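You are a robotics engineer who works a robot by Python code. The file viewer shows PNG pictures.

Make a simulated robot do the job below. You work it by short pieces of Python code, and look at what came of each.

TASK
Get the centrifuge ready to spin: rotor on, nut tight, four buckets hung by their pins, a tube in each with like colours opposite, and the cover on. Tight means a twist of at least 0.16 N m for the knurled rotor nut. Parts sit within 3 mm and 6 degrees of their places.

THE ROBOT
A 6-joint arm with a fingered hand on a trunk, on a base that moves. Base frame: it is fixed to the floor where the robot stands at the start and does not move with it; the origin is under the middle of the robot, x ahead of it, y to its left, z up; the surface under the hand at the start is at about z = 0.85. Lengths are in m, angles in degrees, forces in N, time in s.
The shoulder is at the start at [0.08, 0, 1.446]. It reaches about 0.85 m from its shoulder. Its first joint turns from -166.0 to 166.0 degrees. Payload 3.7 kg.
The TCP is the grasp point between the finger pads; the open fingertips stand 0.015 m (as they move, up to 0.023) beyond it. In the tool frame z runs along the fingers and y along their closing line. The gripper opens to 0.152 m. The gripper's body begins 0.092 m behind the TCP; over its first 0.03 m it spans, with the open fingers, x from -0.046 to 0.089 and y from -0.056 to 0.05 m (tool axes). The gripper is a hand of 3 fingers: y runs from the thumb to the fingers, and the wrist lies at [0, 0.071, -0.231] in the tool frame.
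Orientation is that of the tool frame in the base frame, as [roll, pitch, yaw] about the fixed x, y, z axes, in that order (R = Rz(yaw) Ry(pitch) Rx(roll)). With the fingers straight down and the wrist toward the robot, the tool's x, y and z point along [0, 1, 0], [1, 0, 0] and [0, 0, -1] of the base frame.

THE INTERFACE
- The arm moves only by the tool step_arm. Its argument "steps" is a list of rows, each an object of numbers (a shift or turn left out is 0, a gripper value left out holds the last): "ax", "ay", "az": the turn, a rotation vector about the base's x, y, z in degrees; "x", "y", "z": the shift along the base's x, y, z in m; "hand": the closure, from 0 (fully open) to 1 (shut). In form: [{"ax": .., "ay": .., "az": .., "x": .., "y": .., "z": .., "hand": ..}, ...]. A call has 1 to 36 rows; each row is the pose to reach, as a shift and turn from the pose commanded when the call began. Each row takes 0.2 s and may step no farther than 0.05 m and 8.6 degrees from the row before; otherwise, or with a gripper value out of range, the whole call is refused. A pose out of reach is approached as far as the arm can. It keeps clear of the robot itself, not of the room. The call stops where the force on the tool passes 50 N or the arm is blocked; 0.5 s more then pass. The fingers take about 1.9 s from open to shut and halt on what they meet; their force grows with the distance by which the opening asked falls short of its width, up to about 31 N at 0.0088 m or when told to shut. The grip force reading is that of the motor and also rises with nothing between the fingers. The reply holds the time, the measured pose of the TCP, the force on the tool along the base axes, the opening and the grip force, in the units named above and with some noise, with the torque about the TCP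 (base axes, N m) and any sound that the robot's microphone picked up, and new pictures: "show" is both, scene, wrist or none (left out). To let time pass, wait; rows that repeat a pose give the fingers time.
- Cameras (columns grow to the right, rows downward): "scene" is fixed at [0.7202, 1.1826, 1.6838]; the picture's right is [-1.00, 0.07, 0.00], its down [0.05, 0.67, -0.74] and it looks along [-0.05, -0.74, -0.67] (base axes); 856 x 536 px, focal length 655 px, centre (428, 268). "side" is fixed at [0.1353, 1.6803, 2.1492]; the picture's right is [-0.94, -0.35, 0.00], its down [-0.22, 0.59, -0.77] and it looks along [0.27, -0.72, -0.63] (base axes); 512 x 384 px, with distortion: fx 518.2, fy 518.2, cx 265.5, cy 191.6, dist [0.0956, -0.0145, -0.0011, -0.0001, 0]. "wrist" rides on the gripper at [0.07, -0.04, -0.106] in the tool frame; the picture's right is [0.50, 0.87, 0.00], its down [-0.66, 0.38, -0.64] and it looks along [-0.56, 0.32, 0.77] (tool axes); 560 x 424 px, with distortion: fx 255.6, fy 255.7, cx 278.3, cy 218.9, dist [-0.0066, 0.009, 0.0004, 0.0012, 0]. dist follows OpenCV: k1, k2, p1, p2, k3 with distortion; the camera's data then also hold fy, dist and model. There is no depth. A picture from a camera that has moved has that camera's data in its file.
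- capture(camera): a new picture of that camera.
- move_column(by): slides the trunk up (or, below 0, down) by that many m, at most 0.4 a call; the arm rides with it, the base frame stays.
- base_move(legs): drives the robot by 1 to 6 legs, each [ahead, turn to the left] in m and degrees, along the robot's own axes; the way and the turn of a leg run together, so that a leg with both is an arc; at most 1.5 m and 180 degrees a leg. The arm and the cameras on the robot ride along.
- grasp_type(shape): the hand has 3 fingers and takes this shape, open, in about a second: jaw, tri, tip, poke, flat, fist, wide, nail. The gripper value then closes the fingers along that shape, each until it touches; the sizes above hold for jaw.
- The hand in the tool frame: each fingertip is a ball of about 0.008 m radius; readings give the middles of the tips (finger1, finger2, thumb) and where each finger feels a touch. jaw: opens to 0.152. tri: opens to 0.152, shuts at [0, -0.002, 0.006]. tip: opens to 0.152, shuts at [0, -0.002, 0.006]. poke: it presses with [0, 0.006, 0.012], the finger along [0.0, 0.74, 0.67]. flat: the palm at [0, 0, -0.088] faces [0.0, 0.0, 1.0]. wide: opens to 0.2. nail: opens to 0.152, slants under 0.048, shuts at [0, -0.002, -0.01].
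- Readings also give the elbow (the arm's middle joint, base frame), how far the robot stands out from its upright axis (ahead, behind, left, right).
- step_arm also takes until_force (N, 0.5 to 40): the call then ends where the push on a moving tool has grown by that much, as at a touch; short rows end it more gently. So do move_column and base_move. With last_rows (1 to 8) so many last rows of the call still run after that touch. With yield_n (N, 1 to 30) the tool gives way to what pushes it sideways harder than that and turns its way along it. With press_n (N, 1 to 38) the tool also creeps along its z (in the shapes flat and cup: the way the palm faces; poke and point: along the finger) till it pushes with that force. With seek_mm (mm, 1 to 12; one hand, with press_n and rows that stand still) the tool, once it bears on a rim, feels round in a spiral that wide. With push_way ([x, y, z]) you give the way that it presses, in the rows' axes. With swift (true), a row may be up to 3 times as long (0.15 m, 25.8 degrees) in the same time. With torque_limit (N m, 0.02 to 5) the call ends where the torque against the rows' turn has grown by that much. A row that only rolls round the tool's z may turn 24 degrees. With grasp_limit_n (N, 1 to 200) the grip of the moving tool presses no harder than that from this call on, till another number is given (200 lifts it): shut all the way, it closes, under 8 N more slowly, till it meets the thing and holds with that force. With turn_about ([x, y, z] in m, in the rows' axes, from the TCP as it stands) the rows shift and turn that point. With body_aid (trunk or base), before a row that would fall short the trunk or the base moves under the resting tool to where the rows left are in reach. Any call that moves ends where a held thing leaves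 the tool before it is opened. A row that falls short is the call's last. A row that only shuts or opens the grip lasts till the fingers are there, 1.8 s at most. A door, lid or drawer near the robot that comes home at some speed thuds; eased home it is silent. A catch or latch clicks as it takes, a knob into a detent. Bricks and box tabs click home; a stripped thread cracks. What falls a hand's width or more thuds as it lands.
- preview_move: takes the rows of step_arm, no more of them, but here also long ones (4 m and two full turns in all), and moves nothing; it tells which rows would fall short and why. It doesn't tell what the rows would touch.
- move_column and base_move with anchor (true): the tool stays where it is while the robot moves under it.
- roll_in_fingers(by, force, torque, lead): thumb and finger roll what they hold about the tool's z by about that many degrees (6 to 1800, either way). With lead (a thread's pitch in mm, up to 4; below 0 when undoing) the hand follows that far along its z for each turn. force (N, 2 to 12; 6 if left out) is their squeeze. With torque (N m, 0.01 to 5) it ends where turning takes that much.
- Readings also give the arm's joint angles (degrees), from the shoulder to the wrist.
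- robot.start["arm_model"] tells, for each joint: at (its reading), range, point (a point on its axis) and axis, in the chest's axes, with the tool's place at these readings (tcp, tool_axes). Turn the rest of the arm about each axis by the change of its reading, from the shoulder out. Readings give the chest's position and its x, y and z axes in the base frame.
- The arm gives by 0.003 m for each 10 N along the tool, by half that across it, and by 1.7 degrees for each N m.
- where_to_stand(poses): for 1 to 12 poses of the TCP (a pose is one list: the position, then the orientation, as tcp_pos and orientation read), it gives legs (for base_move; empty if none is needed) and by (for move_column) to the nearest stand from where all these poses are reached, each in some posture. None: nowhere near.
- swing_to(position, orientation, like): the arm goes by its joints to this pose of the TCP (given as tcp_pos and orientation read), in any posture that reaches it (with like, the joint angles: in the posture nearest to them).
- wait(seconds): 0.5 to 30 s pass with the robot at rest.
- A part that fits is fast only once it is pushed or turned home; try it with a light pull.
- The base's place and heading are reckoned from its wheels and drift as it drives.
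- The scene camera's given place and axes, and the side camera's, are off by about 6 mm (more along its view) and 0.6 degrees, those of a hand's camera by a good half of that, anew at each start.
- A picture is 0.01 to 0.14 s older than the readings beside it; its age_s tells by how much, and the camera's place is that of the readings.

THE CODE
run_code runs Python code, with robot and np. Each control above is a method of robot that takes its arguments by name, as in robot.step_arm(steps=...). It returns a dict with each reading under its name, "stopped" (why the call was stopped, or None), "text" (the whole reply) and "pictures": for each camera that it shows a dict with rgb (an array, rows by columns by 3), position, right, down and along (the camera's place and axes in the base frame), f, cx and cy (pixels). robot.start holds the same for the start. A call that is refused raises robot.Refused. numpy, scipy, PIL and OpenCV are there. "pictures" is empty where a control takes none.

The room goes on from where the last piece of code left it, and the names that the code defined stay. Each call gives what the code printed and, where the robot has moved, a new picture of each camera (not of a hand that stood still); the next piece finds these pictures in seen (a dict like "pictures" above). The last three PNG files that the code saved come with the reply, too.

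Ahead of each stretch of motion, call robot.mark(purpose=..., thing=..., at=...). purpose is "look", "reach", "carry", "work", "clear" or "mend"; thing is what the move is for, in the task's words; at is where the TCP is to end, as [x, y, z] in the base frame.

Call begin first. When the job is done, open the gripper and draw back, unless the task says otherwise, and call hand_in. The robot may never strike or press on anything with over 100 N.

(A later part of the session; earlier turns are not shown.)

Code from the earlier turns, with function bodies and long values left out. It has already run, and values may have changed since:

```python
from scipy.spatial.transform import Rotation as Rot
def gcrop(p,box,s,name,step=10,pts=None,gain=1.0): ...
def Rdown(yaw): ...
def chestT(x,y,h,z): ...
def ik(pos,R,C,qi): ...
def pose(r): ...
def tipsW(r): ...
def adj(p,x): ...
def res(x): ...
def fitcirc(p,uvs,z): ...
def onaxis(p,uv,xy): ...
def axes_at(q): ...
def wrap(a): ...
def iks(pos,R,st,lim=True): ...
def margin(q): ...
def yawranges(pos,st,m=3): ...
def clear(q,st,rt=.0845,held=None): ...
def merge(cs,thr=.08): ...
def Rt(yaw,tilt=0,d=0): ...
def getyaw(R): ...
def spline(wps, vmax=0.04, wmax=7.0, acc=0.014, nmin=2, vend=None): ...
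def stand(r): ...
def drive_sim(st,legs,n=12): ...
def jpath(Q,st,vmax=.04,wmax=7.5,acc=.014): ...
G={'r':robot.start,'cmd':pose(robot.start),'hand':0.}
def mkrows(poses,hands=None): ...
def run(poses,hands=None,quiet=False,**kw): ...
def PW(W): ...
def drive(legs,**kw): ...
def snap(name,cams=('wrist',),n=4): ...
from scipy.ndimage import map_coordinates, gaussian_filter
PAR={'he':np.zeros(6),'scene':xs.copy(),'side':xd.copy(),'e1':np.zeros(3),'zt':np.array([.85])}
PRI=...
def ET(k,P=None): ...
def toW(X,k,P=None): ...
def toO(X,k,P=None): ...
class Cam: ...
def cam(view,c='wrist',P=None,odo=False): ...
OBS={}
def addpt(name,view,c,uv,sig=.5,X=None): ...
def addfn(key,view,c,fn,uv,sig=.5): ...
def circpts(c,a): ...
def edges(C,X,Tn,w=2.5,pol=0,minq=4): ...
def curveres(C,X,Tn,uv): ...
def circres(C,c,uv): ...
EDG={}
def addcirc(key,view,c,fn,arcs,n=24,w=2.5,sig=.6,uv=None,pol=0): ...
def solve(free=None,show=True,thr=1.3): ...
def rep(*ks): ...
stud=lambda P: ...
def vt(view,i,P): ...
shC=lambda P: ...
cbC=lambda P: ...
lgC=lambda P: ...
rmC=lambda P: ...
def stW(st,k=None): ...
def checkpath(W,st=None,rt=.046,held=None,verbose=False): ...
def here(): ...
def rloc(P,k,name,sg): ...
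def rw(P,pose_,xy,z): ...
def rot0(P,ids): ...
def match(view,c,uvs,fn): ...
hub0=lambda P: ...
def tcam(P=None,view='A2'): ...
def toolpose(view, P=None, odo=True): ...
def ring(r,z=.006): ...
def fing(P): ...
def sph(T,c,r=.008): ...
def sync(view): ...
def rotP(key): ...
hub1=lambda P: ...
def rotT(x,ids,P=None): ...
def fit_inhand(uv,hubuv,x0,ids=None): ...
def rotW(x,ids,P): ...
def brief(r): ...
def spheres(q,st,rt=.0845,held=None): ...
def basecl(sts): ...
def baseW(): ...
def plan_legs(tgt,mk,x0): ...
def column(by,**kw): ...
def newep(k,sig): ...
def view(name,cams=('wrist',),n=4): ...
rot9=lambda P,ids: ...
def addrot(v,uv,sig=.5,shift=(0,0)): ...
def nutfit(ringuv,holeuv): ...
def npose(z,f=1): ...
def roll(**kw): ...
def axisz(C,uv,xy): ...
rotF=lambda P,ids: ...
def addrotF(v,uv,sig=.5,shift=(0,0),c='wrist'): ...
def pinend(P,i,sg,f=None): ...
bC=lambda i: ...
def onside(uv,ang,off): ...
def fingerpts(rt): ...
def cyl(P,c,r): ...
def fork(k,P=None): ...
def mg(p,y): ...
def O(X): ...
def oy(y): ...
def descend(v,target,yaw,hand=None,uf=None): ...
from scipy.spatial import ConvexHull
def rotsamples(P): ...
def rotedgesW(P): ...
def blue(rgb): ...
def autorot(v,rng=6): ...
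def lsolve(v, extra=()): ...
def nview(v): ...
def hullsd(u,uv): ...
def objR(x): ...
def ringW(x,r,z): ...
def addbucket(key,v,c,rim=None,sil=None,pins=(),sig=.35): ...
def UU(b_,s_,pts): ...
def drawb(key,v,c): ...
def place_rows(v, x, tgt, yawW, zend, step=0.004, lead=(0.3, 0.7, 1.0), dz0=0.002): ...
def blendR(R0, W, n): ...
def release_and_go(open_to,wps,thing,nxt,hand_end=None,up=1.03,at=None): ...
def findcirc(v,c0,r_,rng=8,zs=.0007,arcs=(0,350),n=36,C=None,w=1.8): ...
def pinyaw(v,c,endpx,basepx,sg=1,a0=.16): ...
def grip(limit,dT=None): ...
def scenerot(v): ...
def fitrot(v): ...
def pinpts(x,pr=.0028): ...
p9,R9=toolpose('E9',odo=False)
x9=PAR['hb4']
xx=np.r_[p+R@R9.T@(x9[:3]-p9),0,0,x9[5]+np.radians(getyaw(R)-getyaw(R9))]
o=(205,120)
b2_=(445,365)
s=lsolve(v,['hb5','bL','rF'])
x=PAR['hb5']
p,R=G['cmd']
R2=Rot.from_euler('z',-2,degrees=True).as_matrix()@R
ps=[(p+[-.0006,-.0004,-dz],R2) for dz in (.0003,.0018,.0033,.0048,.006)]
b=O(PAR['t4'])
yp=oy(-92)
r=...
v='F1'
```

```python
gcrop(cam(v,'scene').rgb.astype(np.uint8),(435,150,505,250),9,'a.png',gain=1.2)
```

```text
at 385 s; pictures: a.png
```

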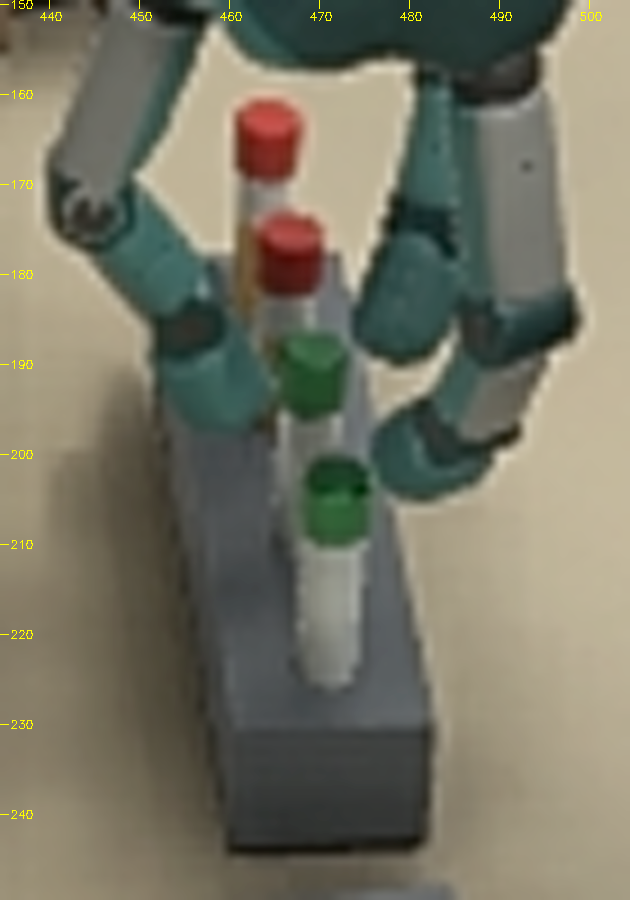

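```python
PAR['tu']=np.array([.008,.011,.0064,.081]); PRI['tu']=(PAR['tu'].copy(),np.array([.001,.003,.001,.006]))
def capmask(im,col):
    im=im.astype(float); r_,g_,b_=im[...,0],im[...,1],im[...,2]
    return ((g_>1.3*r_)&(g_>1.22*b_)&(g_>35)) if col=='g' else ((r_>1.75*g_)&(r_>1.6*b_)&(r_>45))
def capX(x,P): return np.vstack([ringW(x,P['tu'][0],0),ringW(x,P['tu'][0],-P['tu'][1])])
def bodyX(x,P):
    rt_,L_=P['tu'][2],P['tu'][3]
    return np.vstack([ringW(x,rt_,-P['tu'][1])]+[ringW(x,rt_*np.cos(t),-L_+P.get('tb',[rt_])[0]*(1-np.sin(t))) for t in np.linspace(0,1.45,7)])
def outline(u,step=1.5):
    h=u[ConvexHull(u).vertices]; h=np.vstack([h,h[:1]]); s=np.r_[0,np.cumsum(np.linalg.norm(np.diff(h,axis=0),axis=1))]
    f=lambda t:np.c_[np.interp(t%s[-1],s,h[:,0]),np.interp(t%s[-1],s,h[:,1])]; t=np.arange(0,s[-1],step); q=f(t); d=f(t+.7)-f(t-.7); d/=np.linalg.norm(d,axis=1)[:,None]
    n=np.c_[d[:,1],-d[:,0]]; n*=np.sign(((q-q.mean(0))*n).sum(1))[:,None]; return q,n
def edges2(im,q,n,w=1.5,minq=3):
    im=im.astype(float); ss=np.arange(-w-1,w+1.01,.1); out=[];keep=[]
    for i in range(len(q)):
        t=np.array([-n[i,1],n[i,0]]); pr=0
        for o in(-.7,0,.7):
            z=q[i]+ss[:,None]*n[i]+o*t; pr=pr+np.stack([map_coordinates(im[...,k],[z[:,1],z[:,0]],order=1) for k in range(3)],1)/3
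        m=np.linalg.norm(gaussian_filter(pr,(5,0),order=(1,0))*10,axis=1)/1.73; j=np.argmax(m[10:-10])+10
        if m[j]<minq or j in(10,len(ss)-11): continue
        out.append(q[i]+ss[j]*n[i]); keep.append(i)
    return np.array(out).reshape(-1,2),np.array(keep,int)
def teal(im):
    im=im.astype(float); r_,g_,b_=im[...,0],im[...,1],im[...,2]; return (g_>1.22*r_)&(b_>1.15*r_)&(g_<1.22*b_)&(g_>.93*b_)
def addcap(key,v,c,col,rng=6,sig=.4,free=False):
    C=cam(v,c); m=capmask(C.rgb,col).astype(float); tl=teal(C.rgb).astype(float); q,n=outline(C.proj(capX(PAR[key],PAR)),1.5 if c=='wrist' else 1.)
    S=lambda im,z:map_coordinates(im,[z[:,1],z[:,0]],order=1); k=2 if c=='wrist' else 1.3
    sc_=[(S(m,q-k*n+[dx,dy]).sum()-S(m,q+k*n+[dx,dy]).sum()-1e-2*np.hypot(dx,dy),dx,dy) for dx in np.arange(-rng,rng+.1,.5) for dy in np.arange(-rng,rng+.1,.5)]
    d=np.array(max(sc_)[1:]); q=q+d; ok=(S(m,q-k*1.2*n)>.5)&(S(m,q+k*1.2*n)<.5)
    if free: ok&=(S(tl,q+k*1.2*n)<.3)
    uv,_=edges2(C.rgb,q[ok],n[ok],2 if c=='wrist' else 1.2); EDG[(key,v,c)]=uv
    OBS[(key,v,c)]=(v,c,lambda C,P:hullsd(C.proj(capX(P[key],P)),uv)/(sig*np.sqrt(max(1,len(uv)/16)))); print(key,c,'shift',d,'n',len(uv))
def addbody(key,v,c,uv,sig=.4):
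    OBS[(key+'b',v,c)]=(v,c,lambda C,P:hullsd(C.proj(bodyX(P[key],P)),uv)/sig)
def newtube(key,c,st=.02,sp=(.003,.003,.0015)):
    PAR[key]=np.r_[c,0,0,0.]; PRI[key]=(PAR[key].copy(),np.r_[sp,st,st,1e-3])
t1,t4=PAR['t1'],PAR['t4']
for i in range(4): newtube('T%d'%(i+1),t1+(t4-t1)*i/3)
for it in range(2):
    for k in('T3','T4'): addcap(k,v,'wrist','g',rng=6 if it==0 else 1)
    for k,col in(('T1','r'),('T2','r'),('T3','g'),('T4','g')): addcap(k,v,'scene',col,rng=2,sig=.5)
    addbody('T4',v,'wrist',UU((200,20),5,[(339,600),(338,635),(432,590),(434,635)])); addbody('T3',v,'wrist',UU((200,20),5,[(504,285),(515,330),(590,232),(610,268)]))
    s=lsolve(v,['T1','T2','T3','T4','tu'])
for k in('T1','T2','T3','T4'): print(k,PAR[k][:3],np.degrees(PAR[k][3:5]),G['sd'][k][:3])
print(PAR['tu'],G['sd']['tu'],PAR['n_'+v])
gcrop(cam(v).rgb.astype(np.uint8),(240,50,350,190),7,'a.png',gain=1.2,pts=np.vstack([outline(cam(v).proj(f_(PAR[k],PAR)))[0] for k in('T3','T4') for f_ in(capX,bodyX)]))
```

```text
T3 wrist shift [ 1.5 -2.5] n 71
T4 wrist shift [ 1.5 -2. ] n 59
T1 scene shift [0. 0.] n 29
T2 scene shift [0.  0.5] n 27
T3 scene shift [0.  0.5] n 28
T4 scene shift [0. 0.] n 31
T3 wrist shift [0.5 0. ] n 71
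T4 wrist shift [0. 0.] n 63
T1 scene shift [0.5 0. ] n 30
T2 scene shift [0. 0.] n 29
T3 scene shift [0. 0.] n 28
T4 scene shift [0. 0.] n 32
T1 [0.5498 0.0437 0.9362] [ 0.0522 -0.0338] [0.0005 0.0019 0.0012]
T2 [0.55   0.0899 0.9361] [0.0853 0.0805] [0.0005 0.0018 0.0012]
T3 [0.5507 0.136  0.9365] [-0.7847 -0.8756] [0.0003 0.0009 0.0007]
T4 [0.5512 0.182  0.9362] [-0.5655 -0.0157] [0.0003 0.0008 0.0007]
[0.0076 0.0133 0.0066 0.081 ] [0.0001 0.0004 0.0001 0.006 ] [-0.0002  0.001  -0.0005  0.0004  0.0002 -0.    ]
at 385 s; pictures: a.png
```

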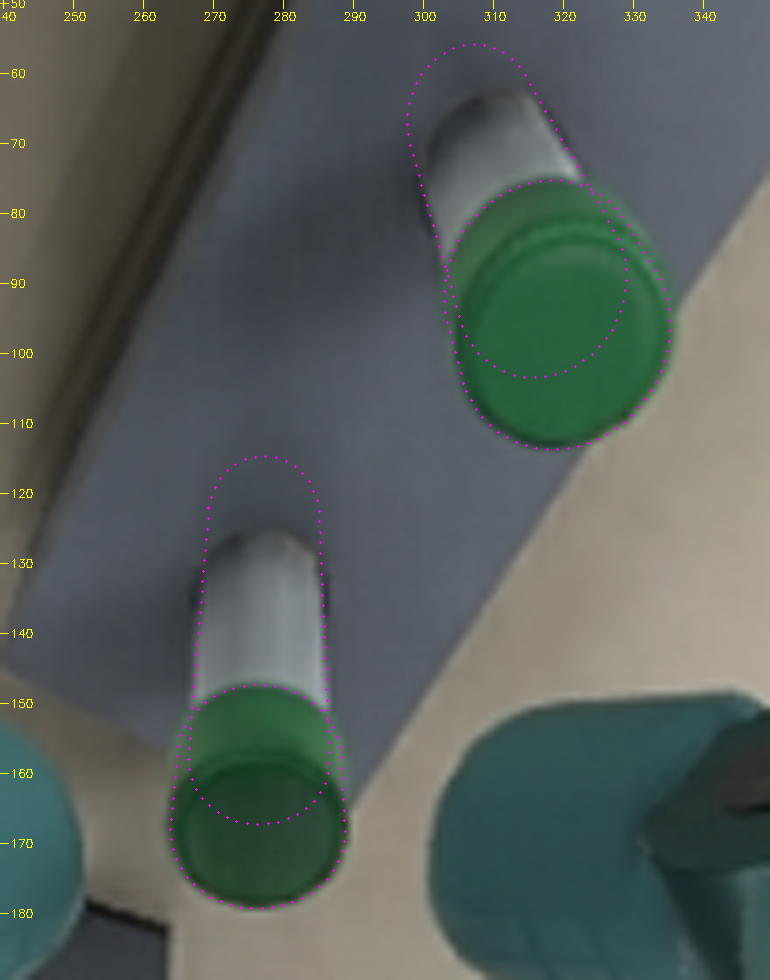

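```python
PRI['tu']=(PAR['tu'].copy(),np.array([.0001,.0004,.0001,.006]))
for k in('T1','T2','T3','T4'): PRI[k]=(np.r_[PAR[k][:3],0,0,0],np.array([.001,.001,.0005,.015,.015,.001]))
def intool(v,X): p,R=toolpose(v,odo=False); return R.T@(np.array(X)-p)
def capcheck(v,key,col):
    k='c_'+v; newtube(k,PAR[key][:3],sp=(.003,.003,.0006))
    for it in range(2): addcap(k,v,'wrist',col,rng=6 if it==0 else 1); lsolve(v,[k])
    d=intool(v,PAR[k][:3]); print('cap top in tool',d,'tilt',np.degrees(PAR[k][3:5])); return d
r=descend(v,O(PAR['T4'][:3])+[0,0,-.0005],oy(-92))
view('F2',('wrist',),4); d=capcheck('F2','T4','g')
if np.hypot(d[0],d[1])<.0016:
    r=grip(8); print(r['fingertips'],r['touch']); view('F3',('wrist',),4); capcheck('F3','T4','g')
    gcrop(cam('F3').rgb.astype(np.uint8),(230,120,330,230),9,'a.png',gain=1.2,pts=np.vstack([outline(cam('F3').proj(f_(PAR['c_F3'],PAR)))[0] for f_ in(capX,bodyX)]))
```

```text
t 386.7 stop: - | p [0.5557, 0.1947, 0.937] o [179.9, -0.3, -91.9] F [-0.9, -0.5, -0.4] Fm None T [0.03, -0.02, 0.0] w 0.0305 gf 0.1 q [-17.6, 8.1, 0.0, 94.5, 25.7, -71.8, 138.2] cz 1.4785
c_F2 wrist shift [ 1.  -1.5] n 74
c_F2 wrist shift [0.  0.5] n 75
cap top in tool [ 0.0013 -0.0008 -0.002 ] tilt [-0.014   0.1834]
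t 388.0 stop: - | p [0.5556, 0.1947, 0.9366] o [180.0, -0.3, -91.9] F [-1.0, 0.0, 0.3] Fm [0.07, -0.07, 0.21] T [0.0, -0.02, 0.03] w 0.0121 gf 8.0 q [-17.6, 8.1, 0.0, 94.4, 25.7, -71.8, 138.2] cz 1.4785
     touch: [[0.0094, 0.0047, 0.0046], [-0.006, 0.0052, 0.0058], [0.0007, -0.0056, 0.0059]]
[[0.0142, 0.0078, 0.006], [-0.0111, 0.0066, 0.0053], [-0.0004, -0.0117, 0.007]] [[0.0094, 0.0047, 0.0046], [-0.006, 0.0052, 0.0058], [0.0007, -0.0056, 0.0059]]
c_F3 wrist shift [5.5 1. ] n 35
c_F3 wrist shift [-1.   0.5] n 34
cap top in tool [ 0.0028  0.0011 -0.0038] tilt [-0.1972 -0.3275]
at 388 s; pictures: scene, wrist, side, a.png
```

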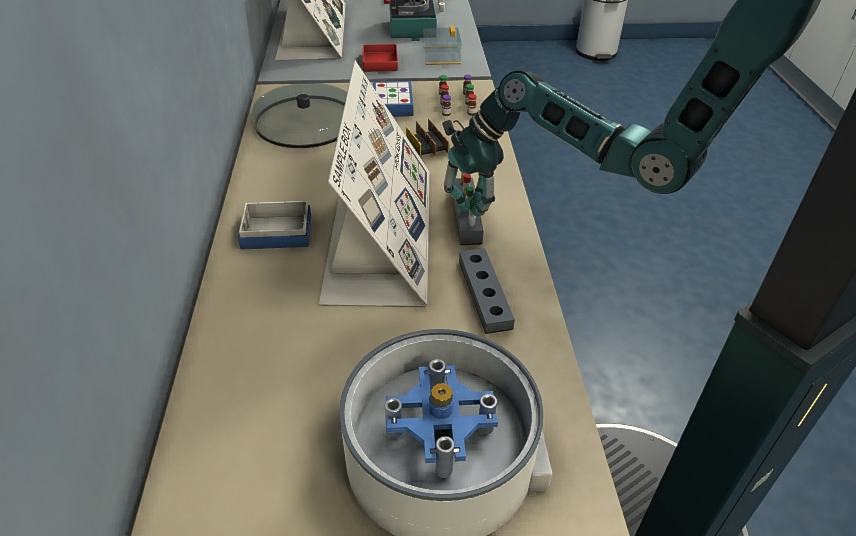

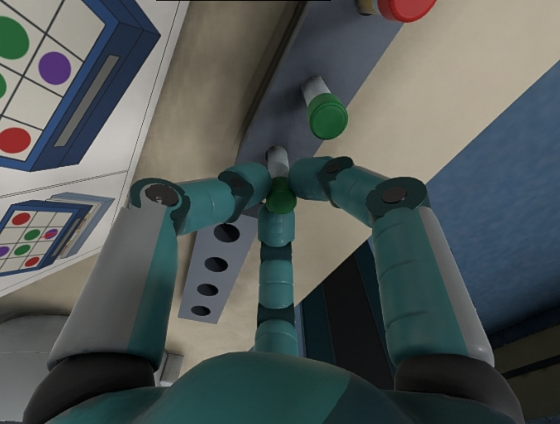

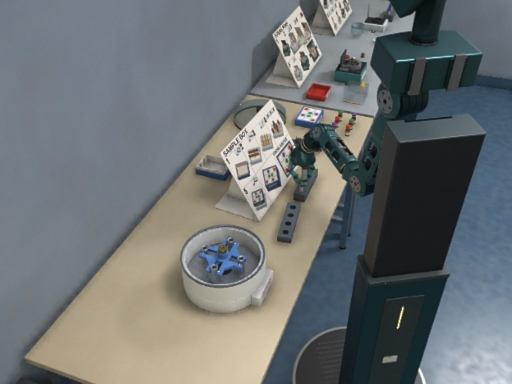

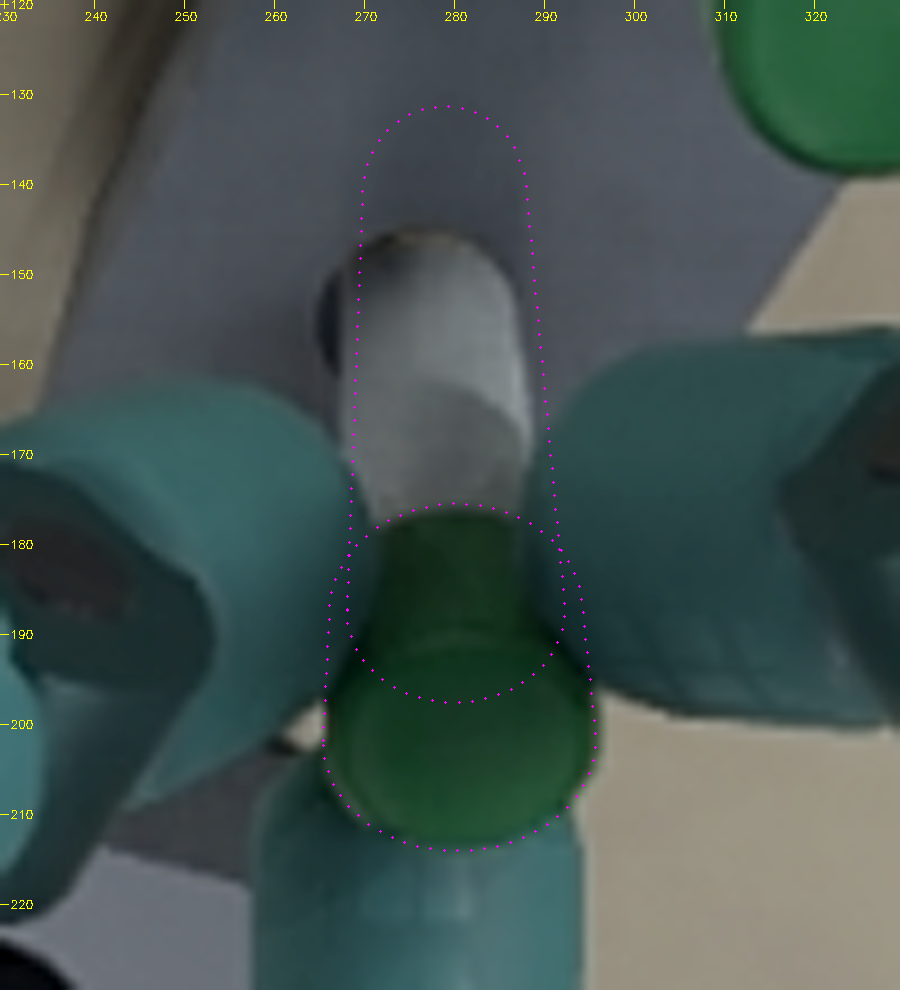

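```python
h=here(); f=O(fork(0)); yt=0
W=spline([h,(h[0],h[1],h[2]+.045,h[3]),(h[0]+.002,h[1]+.03,1.025,h[3]+8),(0.58,0.40,1.075,-50),(0.68,0.55,1.092,-18),(f[0],f[1]-.028,1.086,yt-3),(f[0],f[1],1.073,yt)],vmax=.04,acc=.007,vend=.007)
qs=checkpath(W,rt=.02,held=(.008,.02,.04,.06,.077))
robot.mark(purpose='carry',thing='green tube',at=[float(f[0]),float(f[1]),1.003])
r=run(PW(W)); print(r['fingertips'],r['touch'])
v='F4'; view(v,('wrist','scene'),6); fitrot(v)
gcrop(cam(v).rgb.astype(np.uint8),(225,100,335,225),8,'a.png',gain=1.2)
u=cam(v,'scene').proj(np.r_[fork(0)[:2],1.02])[0]; bs=(int(u[0])-45,int(u[1])-45); print(bs)
gcrop(cam(v,'scene').rgb.astype(np.uint8),(bs[0],bs[1],bs[0]+90,bs[1]+90),10,'b.png')
```

```text
22 rows; qmin [ -80.    8.    0.   64.   25. -106.  117.] qmax [-17.  44.   0. 124.  37. -73. 143.] maxstep 8.0
{'table': (0.011, 'held'), 'bowl': (0.038, 'held'), 'stud': (0.049, 'held'), 'tubes': (-0.01, 'tip'), 'rack': (0.048, 'held')}
t 392.9 stop: - | p [0.7193, 0.6839, 1.0724] o [-179.8, -0.1, -0.4] F [0.3, 0.2, -0.2] Fm None T [0.01, -0.01, 0.02] w 0.0115 gf 8.4 q [-80.2, 43.8, 0.0, 64.3, 37.1, -91.0, 117.2] cz 1.4785
     touch: [[0.0097, 0.0051, 0.0051], [-0.0049, 0.0054, 0.006], [0.0013, -0.0057, 0.006]]
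[[0.0135, 0.008, 0.0047], [-0.0113, 0.0052, 0.0056], [-0.0004, -0.0117, 0.007]] [[0.0097, 0.0051, 0.0051], [-0.0049, 0.0054, 0.006], [0.0013, -0.0057, 0.006]]
rotor edges 94 shift [0. 1.] rms px 0.26 n [-0.0001  0.0001 -0.0003 -0.0012  0.0024 -0.0058]
rotor [0.6567 0.6706 0.9662] yaw -0.6717292595065373 n [-0.0001  0.0002 -0.0003 -0.0012  0.0004 -0.0005] scene edges 99
(347, 340)
at 393 s; pictures: scene, wrist, side, a.png, b.png
```

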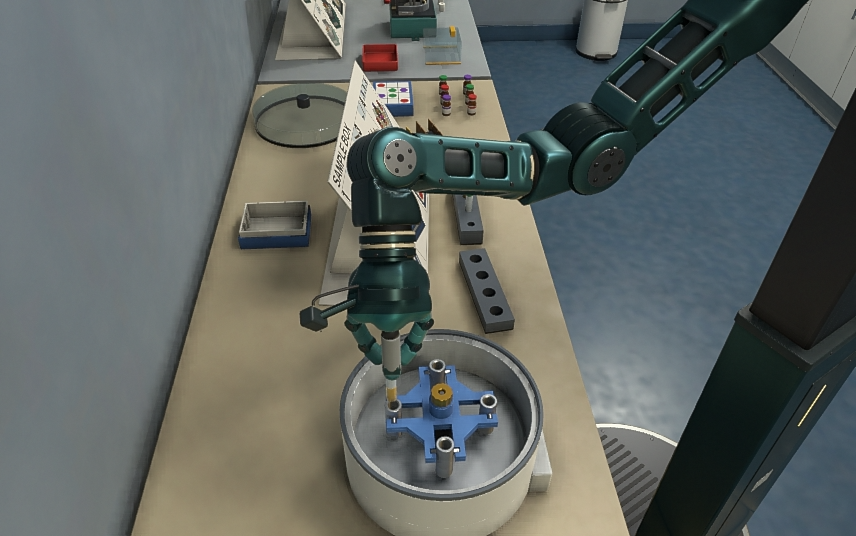

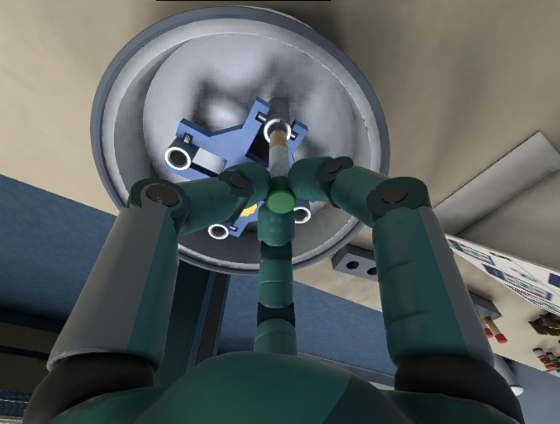

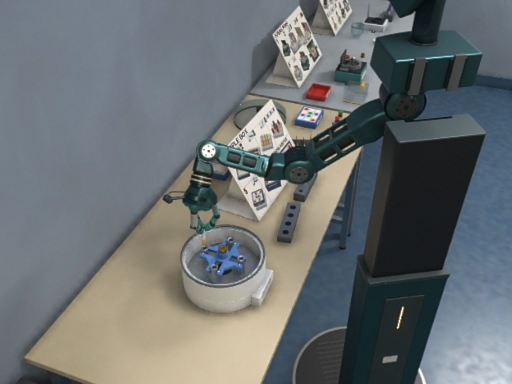

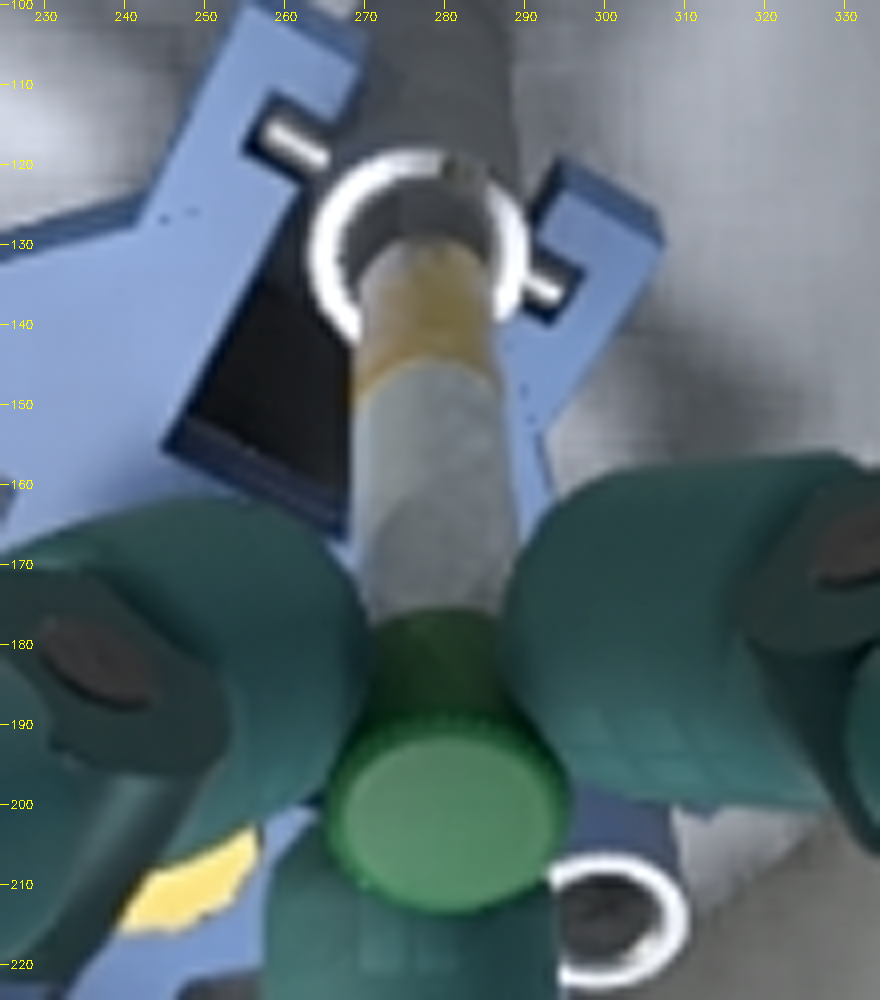

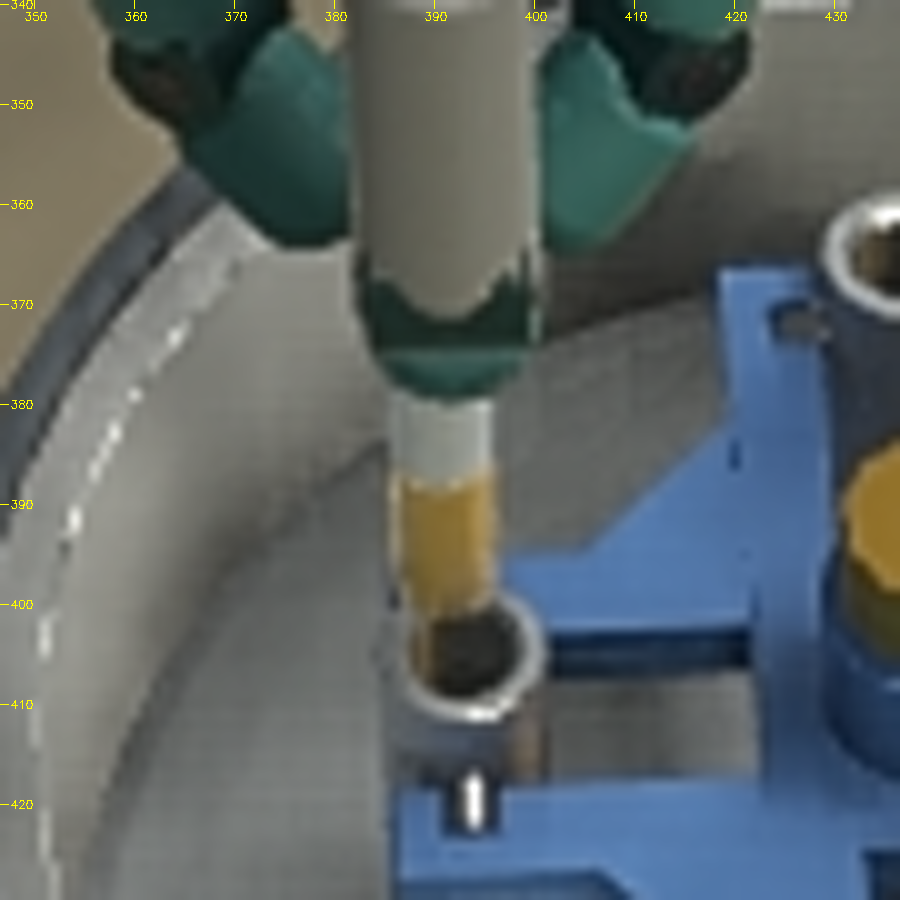

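```python
ow=(225,100)
def addtop(key,v,c,uv,sig=.4): OBS[(key,v,c)]=(v,c,lambda C,P:hullsd(C.proj(capX(P[key],P)),uv)/sig)
def mouth(key,v,k):
    f=fork(k); PAR[key]=np.r_[f[:2],.9794,0,0,0]; PRI[key]=(PAR[key].copy(),np.array([.0015,.0015,.0004,.01,.01,.001]))
def addmouth(key,v,c,uv,sig=.4): OBS[(key,v,c)]=(v,c,lambda C,P:hullsd(C.proj(ringW(P[key],P['bk'][0],0)),uv)/sig)
def tubeend(x): return objR(x)@[0,0,-PAR['tu'][3]]+x[:3]
p,R=toolpose(v,odo=False); newtube('h4',p+R@[.0018,.0005,-.001],st=.06,sp=(.0015,.0015,.0015))
addtop('h4',v,'wrist',UU(ow,8,[(450,912),(329,815),(571,815),(365,881),(535,881),(440,608)]))
addbody('h4',v,'wrist',UU(ow,8,[(425,239),(390,247),(462,248),(368,272),(483,275),(360,310),(490,320),(353,410),(502,410),(353,480),(511,480),(356,540),(518,535)]))
addbody('h4',v,'scene',UU(bs,10,[(389,420),(390,500),(392,570),(493,420),(497,490),(495,560),(450,612),(410,598),(482,598)]),sig=.45)
mouth('mE',v,0)
addmouth('mE',v,'wrist',UU(ow,8,[(420,150),(310,250),(530,265),(340,180),(500,185),(330,315),(515,315)]))
addmouth('mE',v,'scene',UU(bs,10,[(545,655),(470,722),(520,605),(525,703),(420,708)]),sig=.45)
PAR['tb']=np.array([.003]); PRI['tb']=(PAR['tb'].copy(),np.array([.003]))
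s=lsolve(v,['h4','mE','tu','tb','rF']); x=PAR['h4']
print('top',x[:3],'tilt',np.degrees(x[3:5]),G['sd']['h4'],'end',tubeend(x),'tu',PAR['tu'],G['sd']['tu'],PAR['tb'],G['sd']['tb']); print('mouth',PAR['mE'][:3],G['sd']['mE'][:3],'fork',fork(0),'in tool',intool(v,x[:3]))
def showfit(v,key,mk,bs):
    for c,box,s_,nm in(('wrist',(225,100,335,225),8,'a.png'),('scene',(bs[0],bs[1],bs[0]+90,bs[1]+90),10,'b.png')):
        C=cam(v,c); gcrop(C.rgb.astype(np.uint8),box,s_,nm,gain=1.2,pts=np.vstack([outline(C.proj(f_(PAR[key],PAR)))[0] for f_ in(capX,bodyX)]+[C.proj(ringW(PAR[mk],r_,0)[::2]) for r_ in(PAR['bk'][0],.007)]))
showfit(v,'h4','mE',bs)
```

```text
top [0.7202 0.6676 1.0741] tilt [ 1.8773 -0.5128] [0.0006 0.0005 0.0009 0.0068 0.0094 0.001 ] end [0.7209 0.6703 0.9935] tu [0.0076 0.0132 0.0064 0.0807] [0.0001 0.0003 0.0001 0.002 ] [0.0031] [0.0024]
mouth [0.7189 0.6696 0.9793] [0.0002 0.0003 0.0004] fork [0.7187 0.6699 0.9662] in tool [ 0.0014  0.0021 -0.0012]
at 393 s; pictures: a.png, b.png
```

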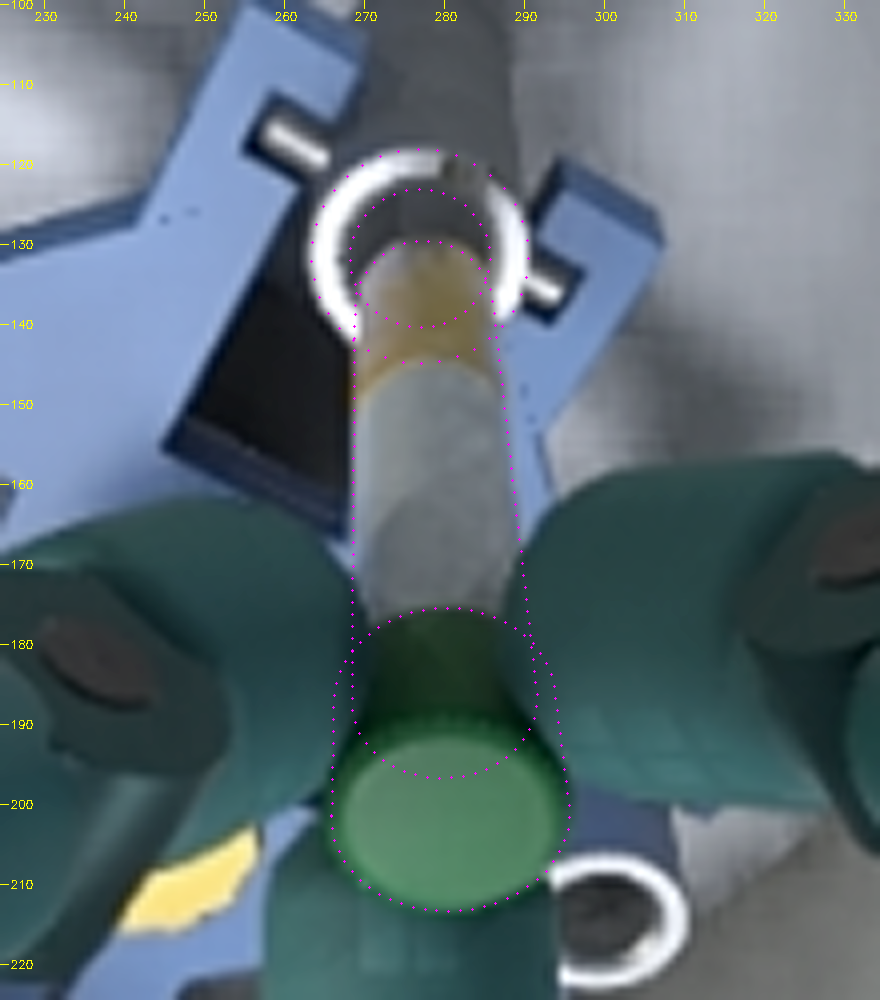

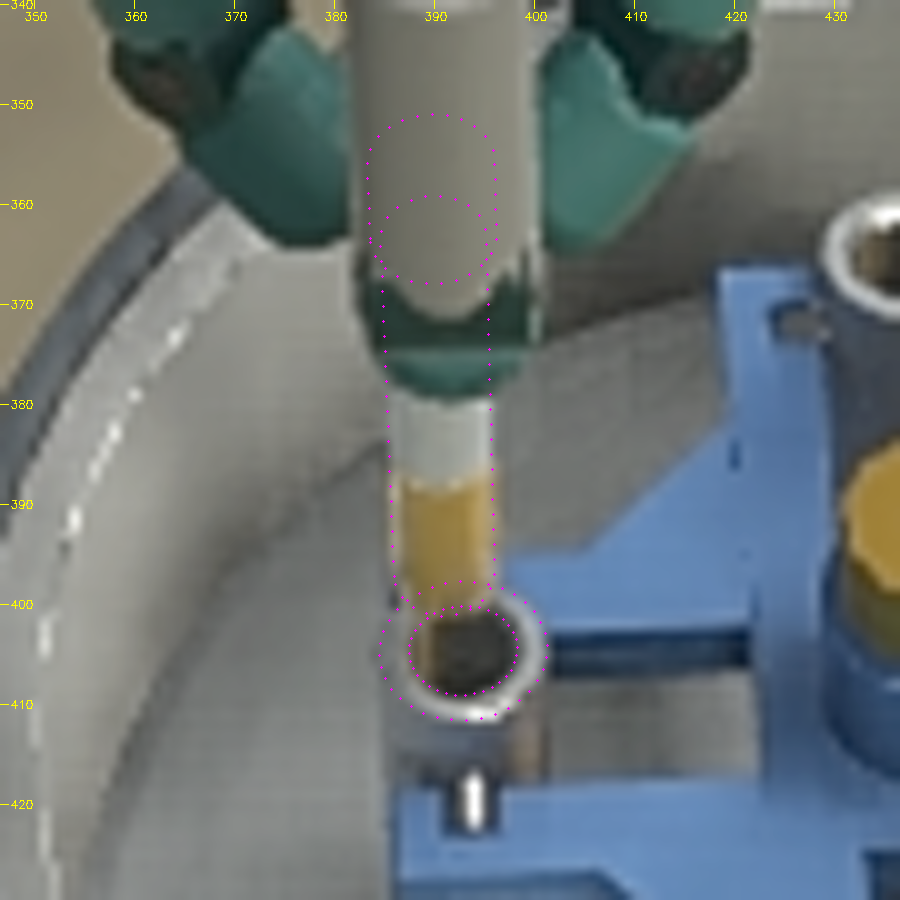

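```python
PRI['tu']=(PAR['tu'].copy(),np.array([.0001,.0003,.0001,.001])); PRI['tb']=(PAR['tb'].copy(),np.array([.0003]))
ps,rp=place_rows(v,x,PAR['mE'][:2],None,.998,step=.005)
r=run(ps,until_force=2); print(r['fingertips'],r['touch'])
view('F5',('wrist','scene'),5)
gcrop(cam('F5').rgb.astype(np.uint8),(205,110,345,250),7,'a.png',gain=1.3)
gcrop(cam('F5','scene').rgb.astype(np.uint8),(350,365,440,455),10,'b.png')
```

```text
t 397.2 stop: stopped in row 18: the force on the tool changed by as much as was ask | p [0.719, 0.6845, 1.0005] o [178.3, 0.1, -0.5] F [-1.6, 0.4, 1.9] Fm None T [0.01, 0.01, -0.01] w 0.0113 gf 8.7 q [-81.1, 43.9, 0.0, 49.1, 35.9, -79.1, 109.3] cz 1.4785
     touch: [[0.0087, 0.0052, 0.0052], [-0.005, 0.0048, 0.0059], [0.0005, -0.0067, 0.006]]
[[0.0135, 0.008, 0.0047], [-0.0113, 0.0052, 0.0056], [-0.0004, -0.0117, 0.007]] [[0.0087, 0.0052, 0.0052], [-0.005, 0.0048, 0.0059], [0.0005, -0.0067, 0.006]]
at 397 s; pictures: scene, wrist, side, a.png, b.png
```

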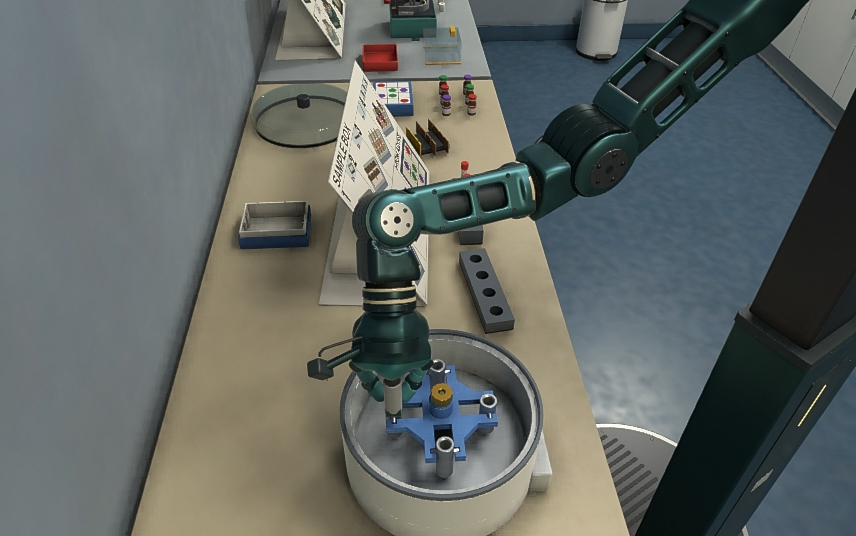

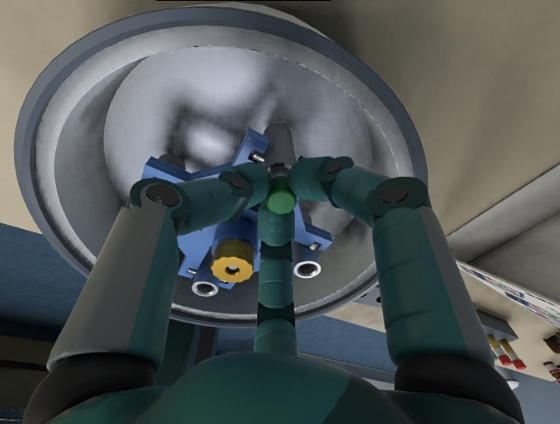

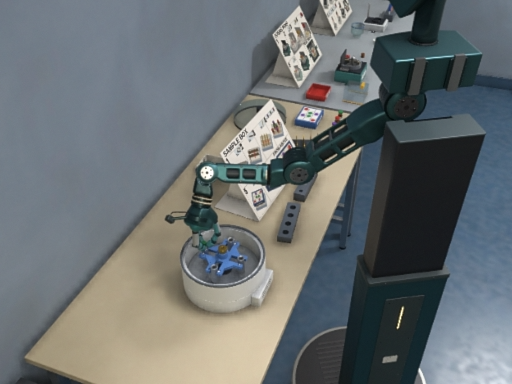

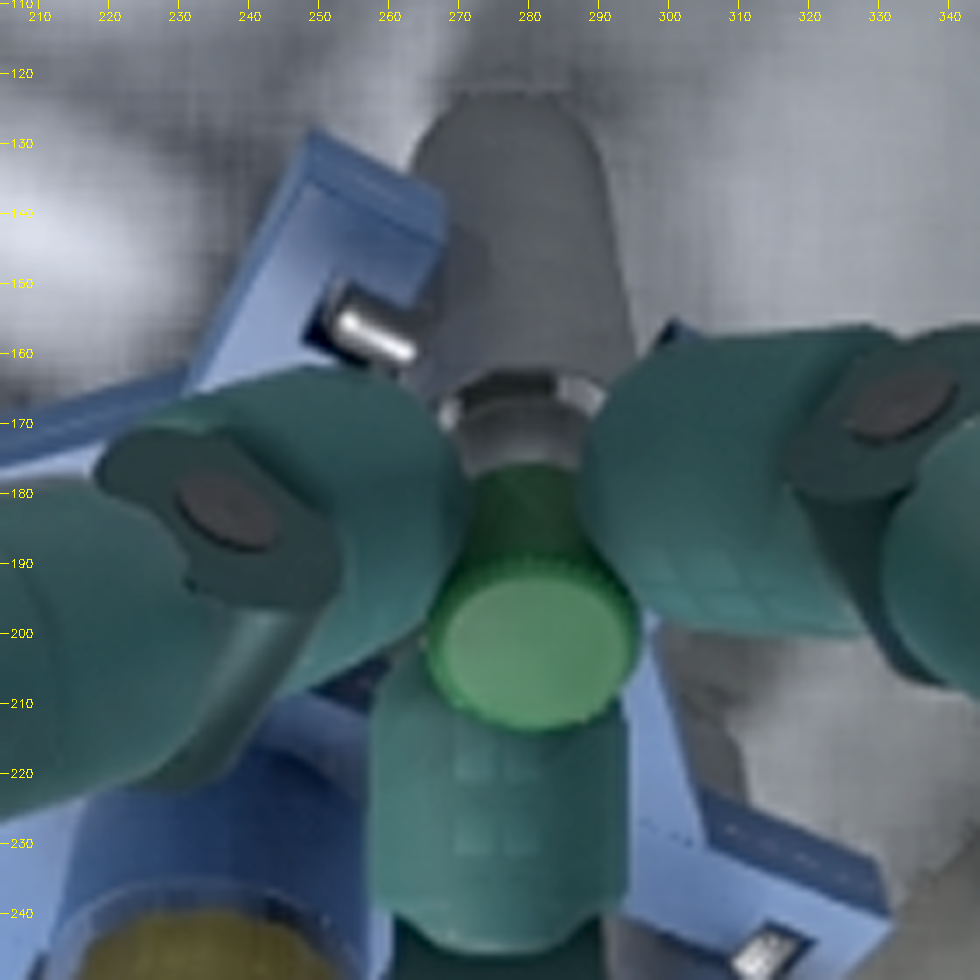

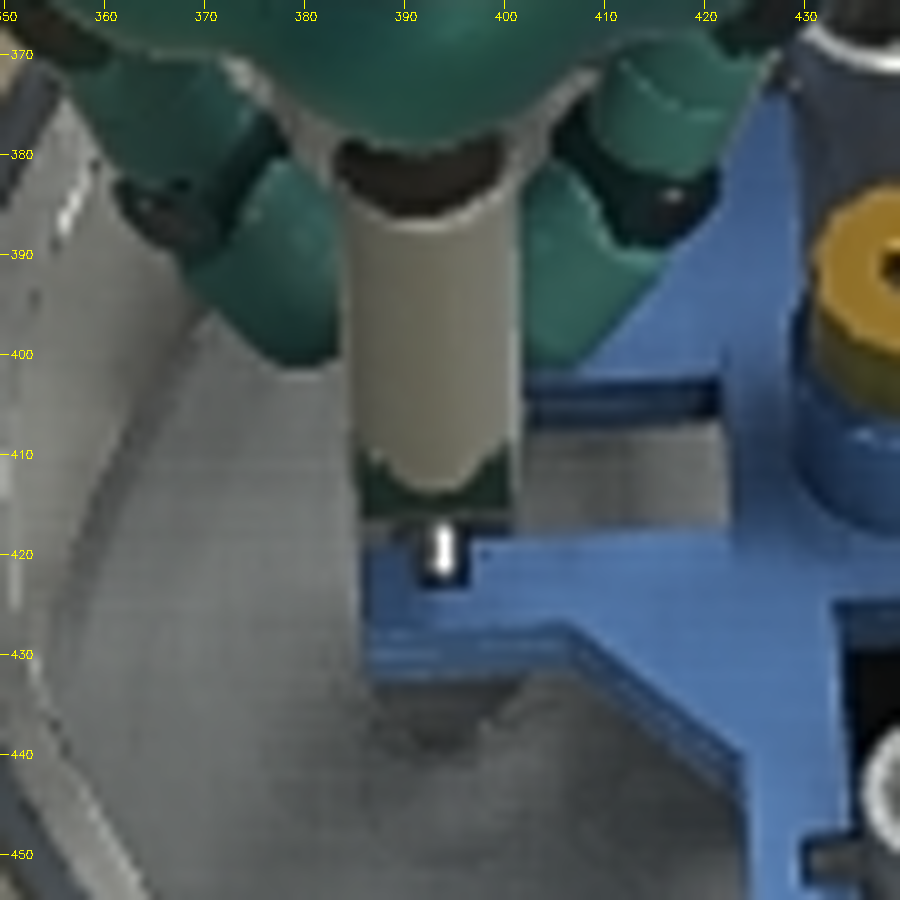

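```python
b=O(PAR['T3'][:3]); yp=oy(-92)
r=release_and_go(.795,[(0.712,0.66,1.05,-4),(0.66,0.53,1.055,-26),(0.575,0.38,1.04,-56),(b[0]+.001,b[1]+.05,.995,yp+6),(b[0],b[1],b[2]+.033,yp)],'green tube','second green tube',.795,up=1.05,at=b)
v='G1'; view(v,('wrist','scene'),6)
def tubefind(v,key,col,others=()):
    for it in range(2):
        addcap(key,v,'wrist',col,rng=6 if it==0 else 1); addcap(key,v,'scene',col,rng=2,sig=.6)
        for k,c_ in others: addcap(k,v,'wrist',c_,rng=6 if it==0 else 1); addcap(k,v,'scene',c_,rng=2,sig=.6)
        lsolve(v,[key]+[k for k,_ in others])
    print(key,PAR[key][:3],np.degrees(PAR[key][3:5]),'n',PAR['n_'+v])
    gcrop(cam(v).rgb.astype(np.uint8),(240,50,350,190),6,'a.png',gain=1.2,pts=np.vstack([outline(cam(v).proj(capX(PAR[k],PAR)))[0] for k in[key]+[k for k,_ in others]]))
tubefind(v,'T3','g',[('T2','r')])
gcrop(cam(v,'scene').rgb.astype(np.uint8),(370,340,520,490),6,'b.png')
```

```text
21 rows; qmin [-80.   5.   0.  52.  28. -99. 109.] qmax [-12.  43.   0. 121.  38. -78. 141.] maxstep 10.0
{'bowl': (0.032, 'tip'), 'stud': (0.026, 'tip'), 'tubes': (0.02, 'tip')}
t 403.2 stop: - | p [0.5554, 0.1488, 0.9699] o [179.9, 0.2, -91.4] F [-0.4, 0.1, 0.1] Fm None T [-0.02, -0.02, -0.01] w 0.0317 gf 0.0 q [-12.0, 14.4, 0.0, 93.2, 28.2, -79.1, 135.4] cz 1.4785
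T3 wrist shift [0.  0.5] n 61
T3 scene shift [0. 0.] n 31
T2 wrist shift [0.  0.5] n 71
T2 scene shift [0. 0.] n 31
T3 wrist shift [0. 0.] n 61
T3 scene shift [0. 0.] n 31
T2 wrist shift [0. 0.] n 72
T2 scene shift [0. 0.] n 31
T3 [0.5505 0.1363 0.9364] [ 0.3351 -0.248 ] n [ 0.0002  0.     -0.0007 -0.      0.0001 -0.0001]
at 403 s; pictures: scene, wrist, side, a.png, b.png
```

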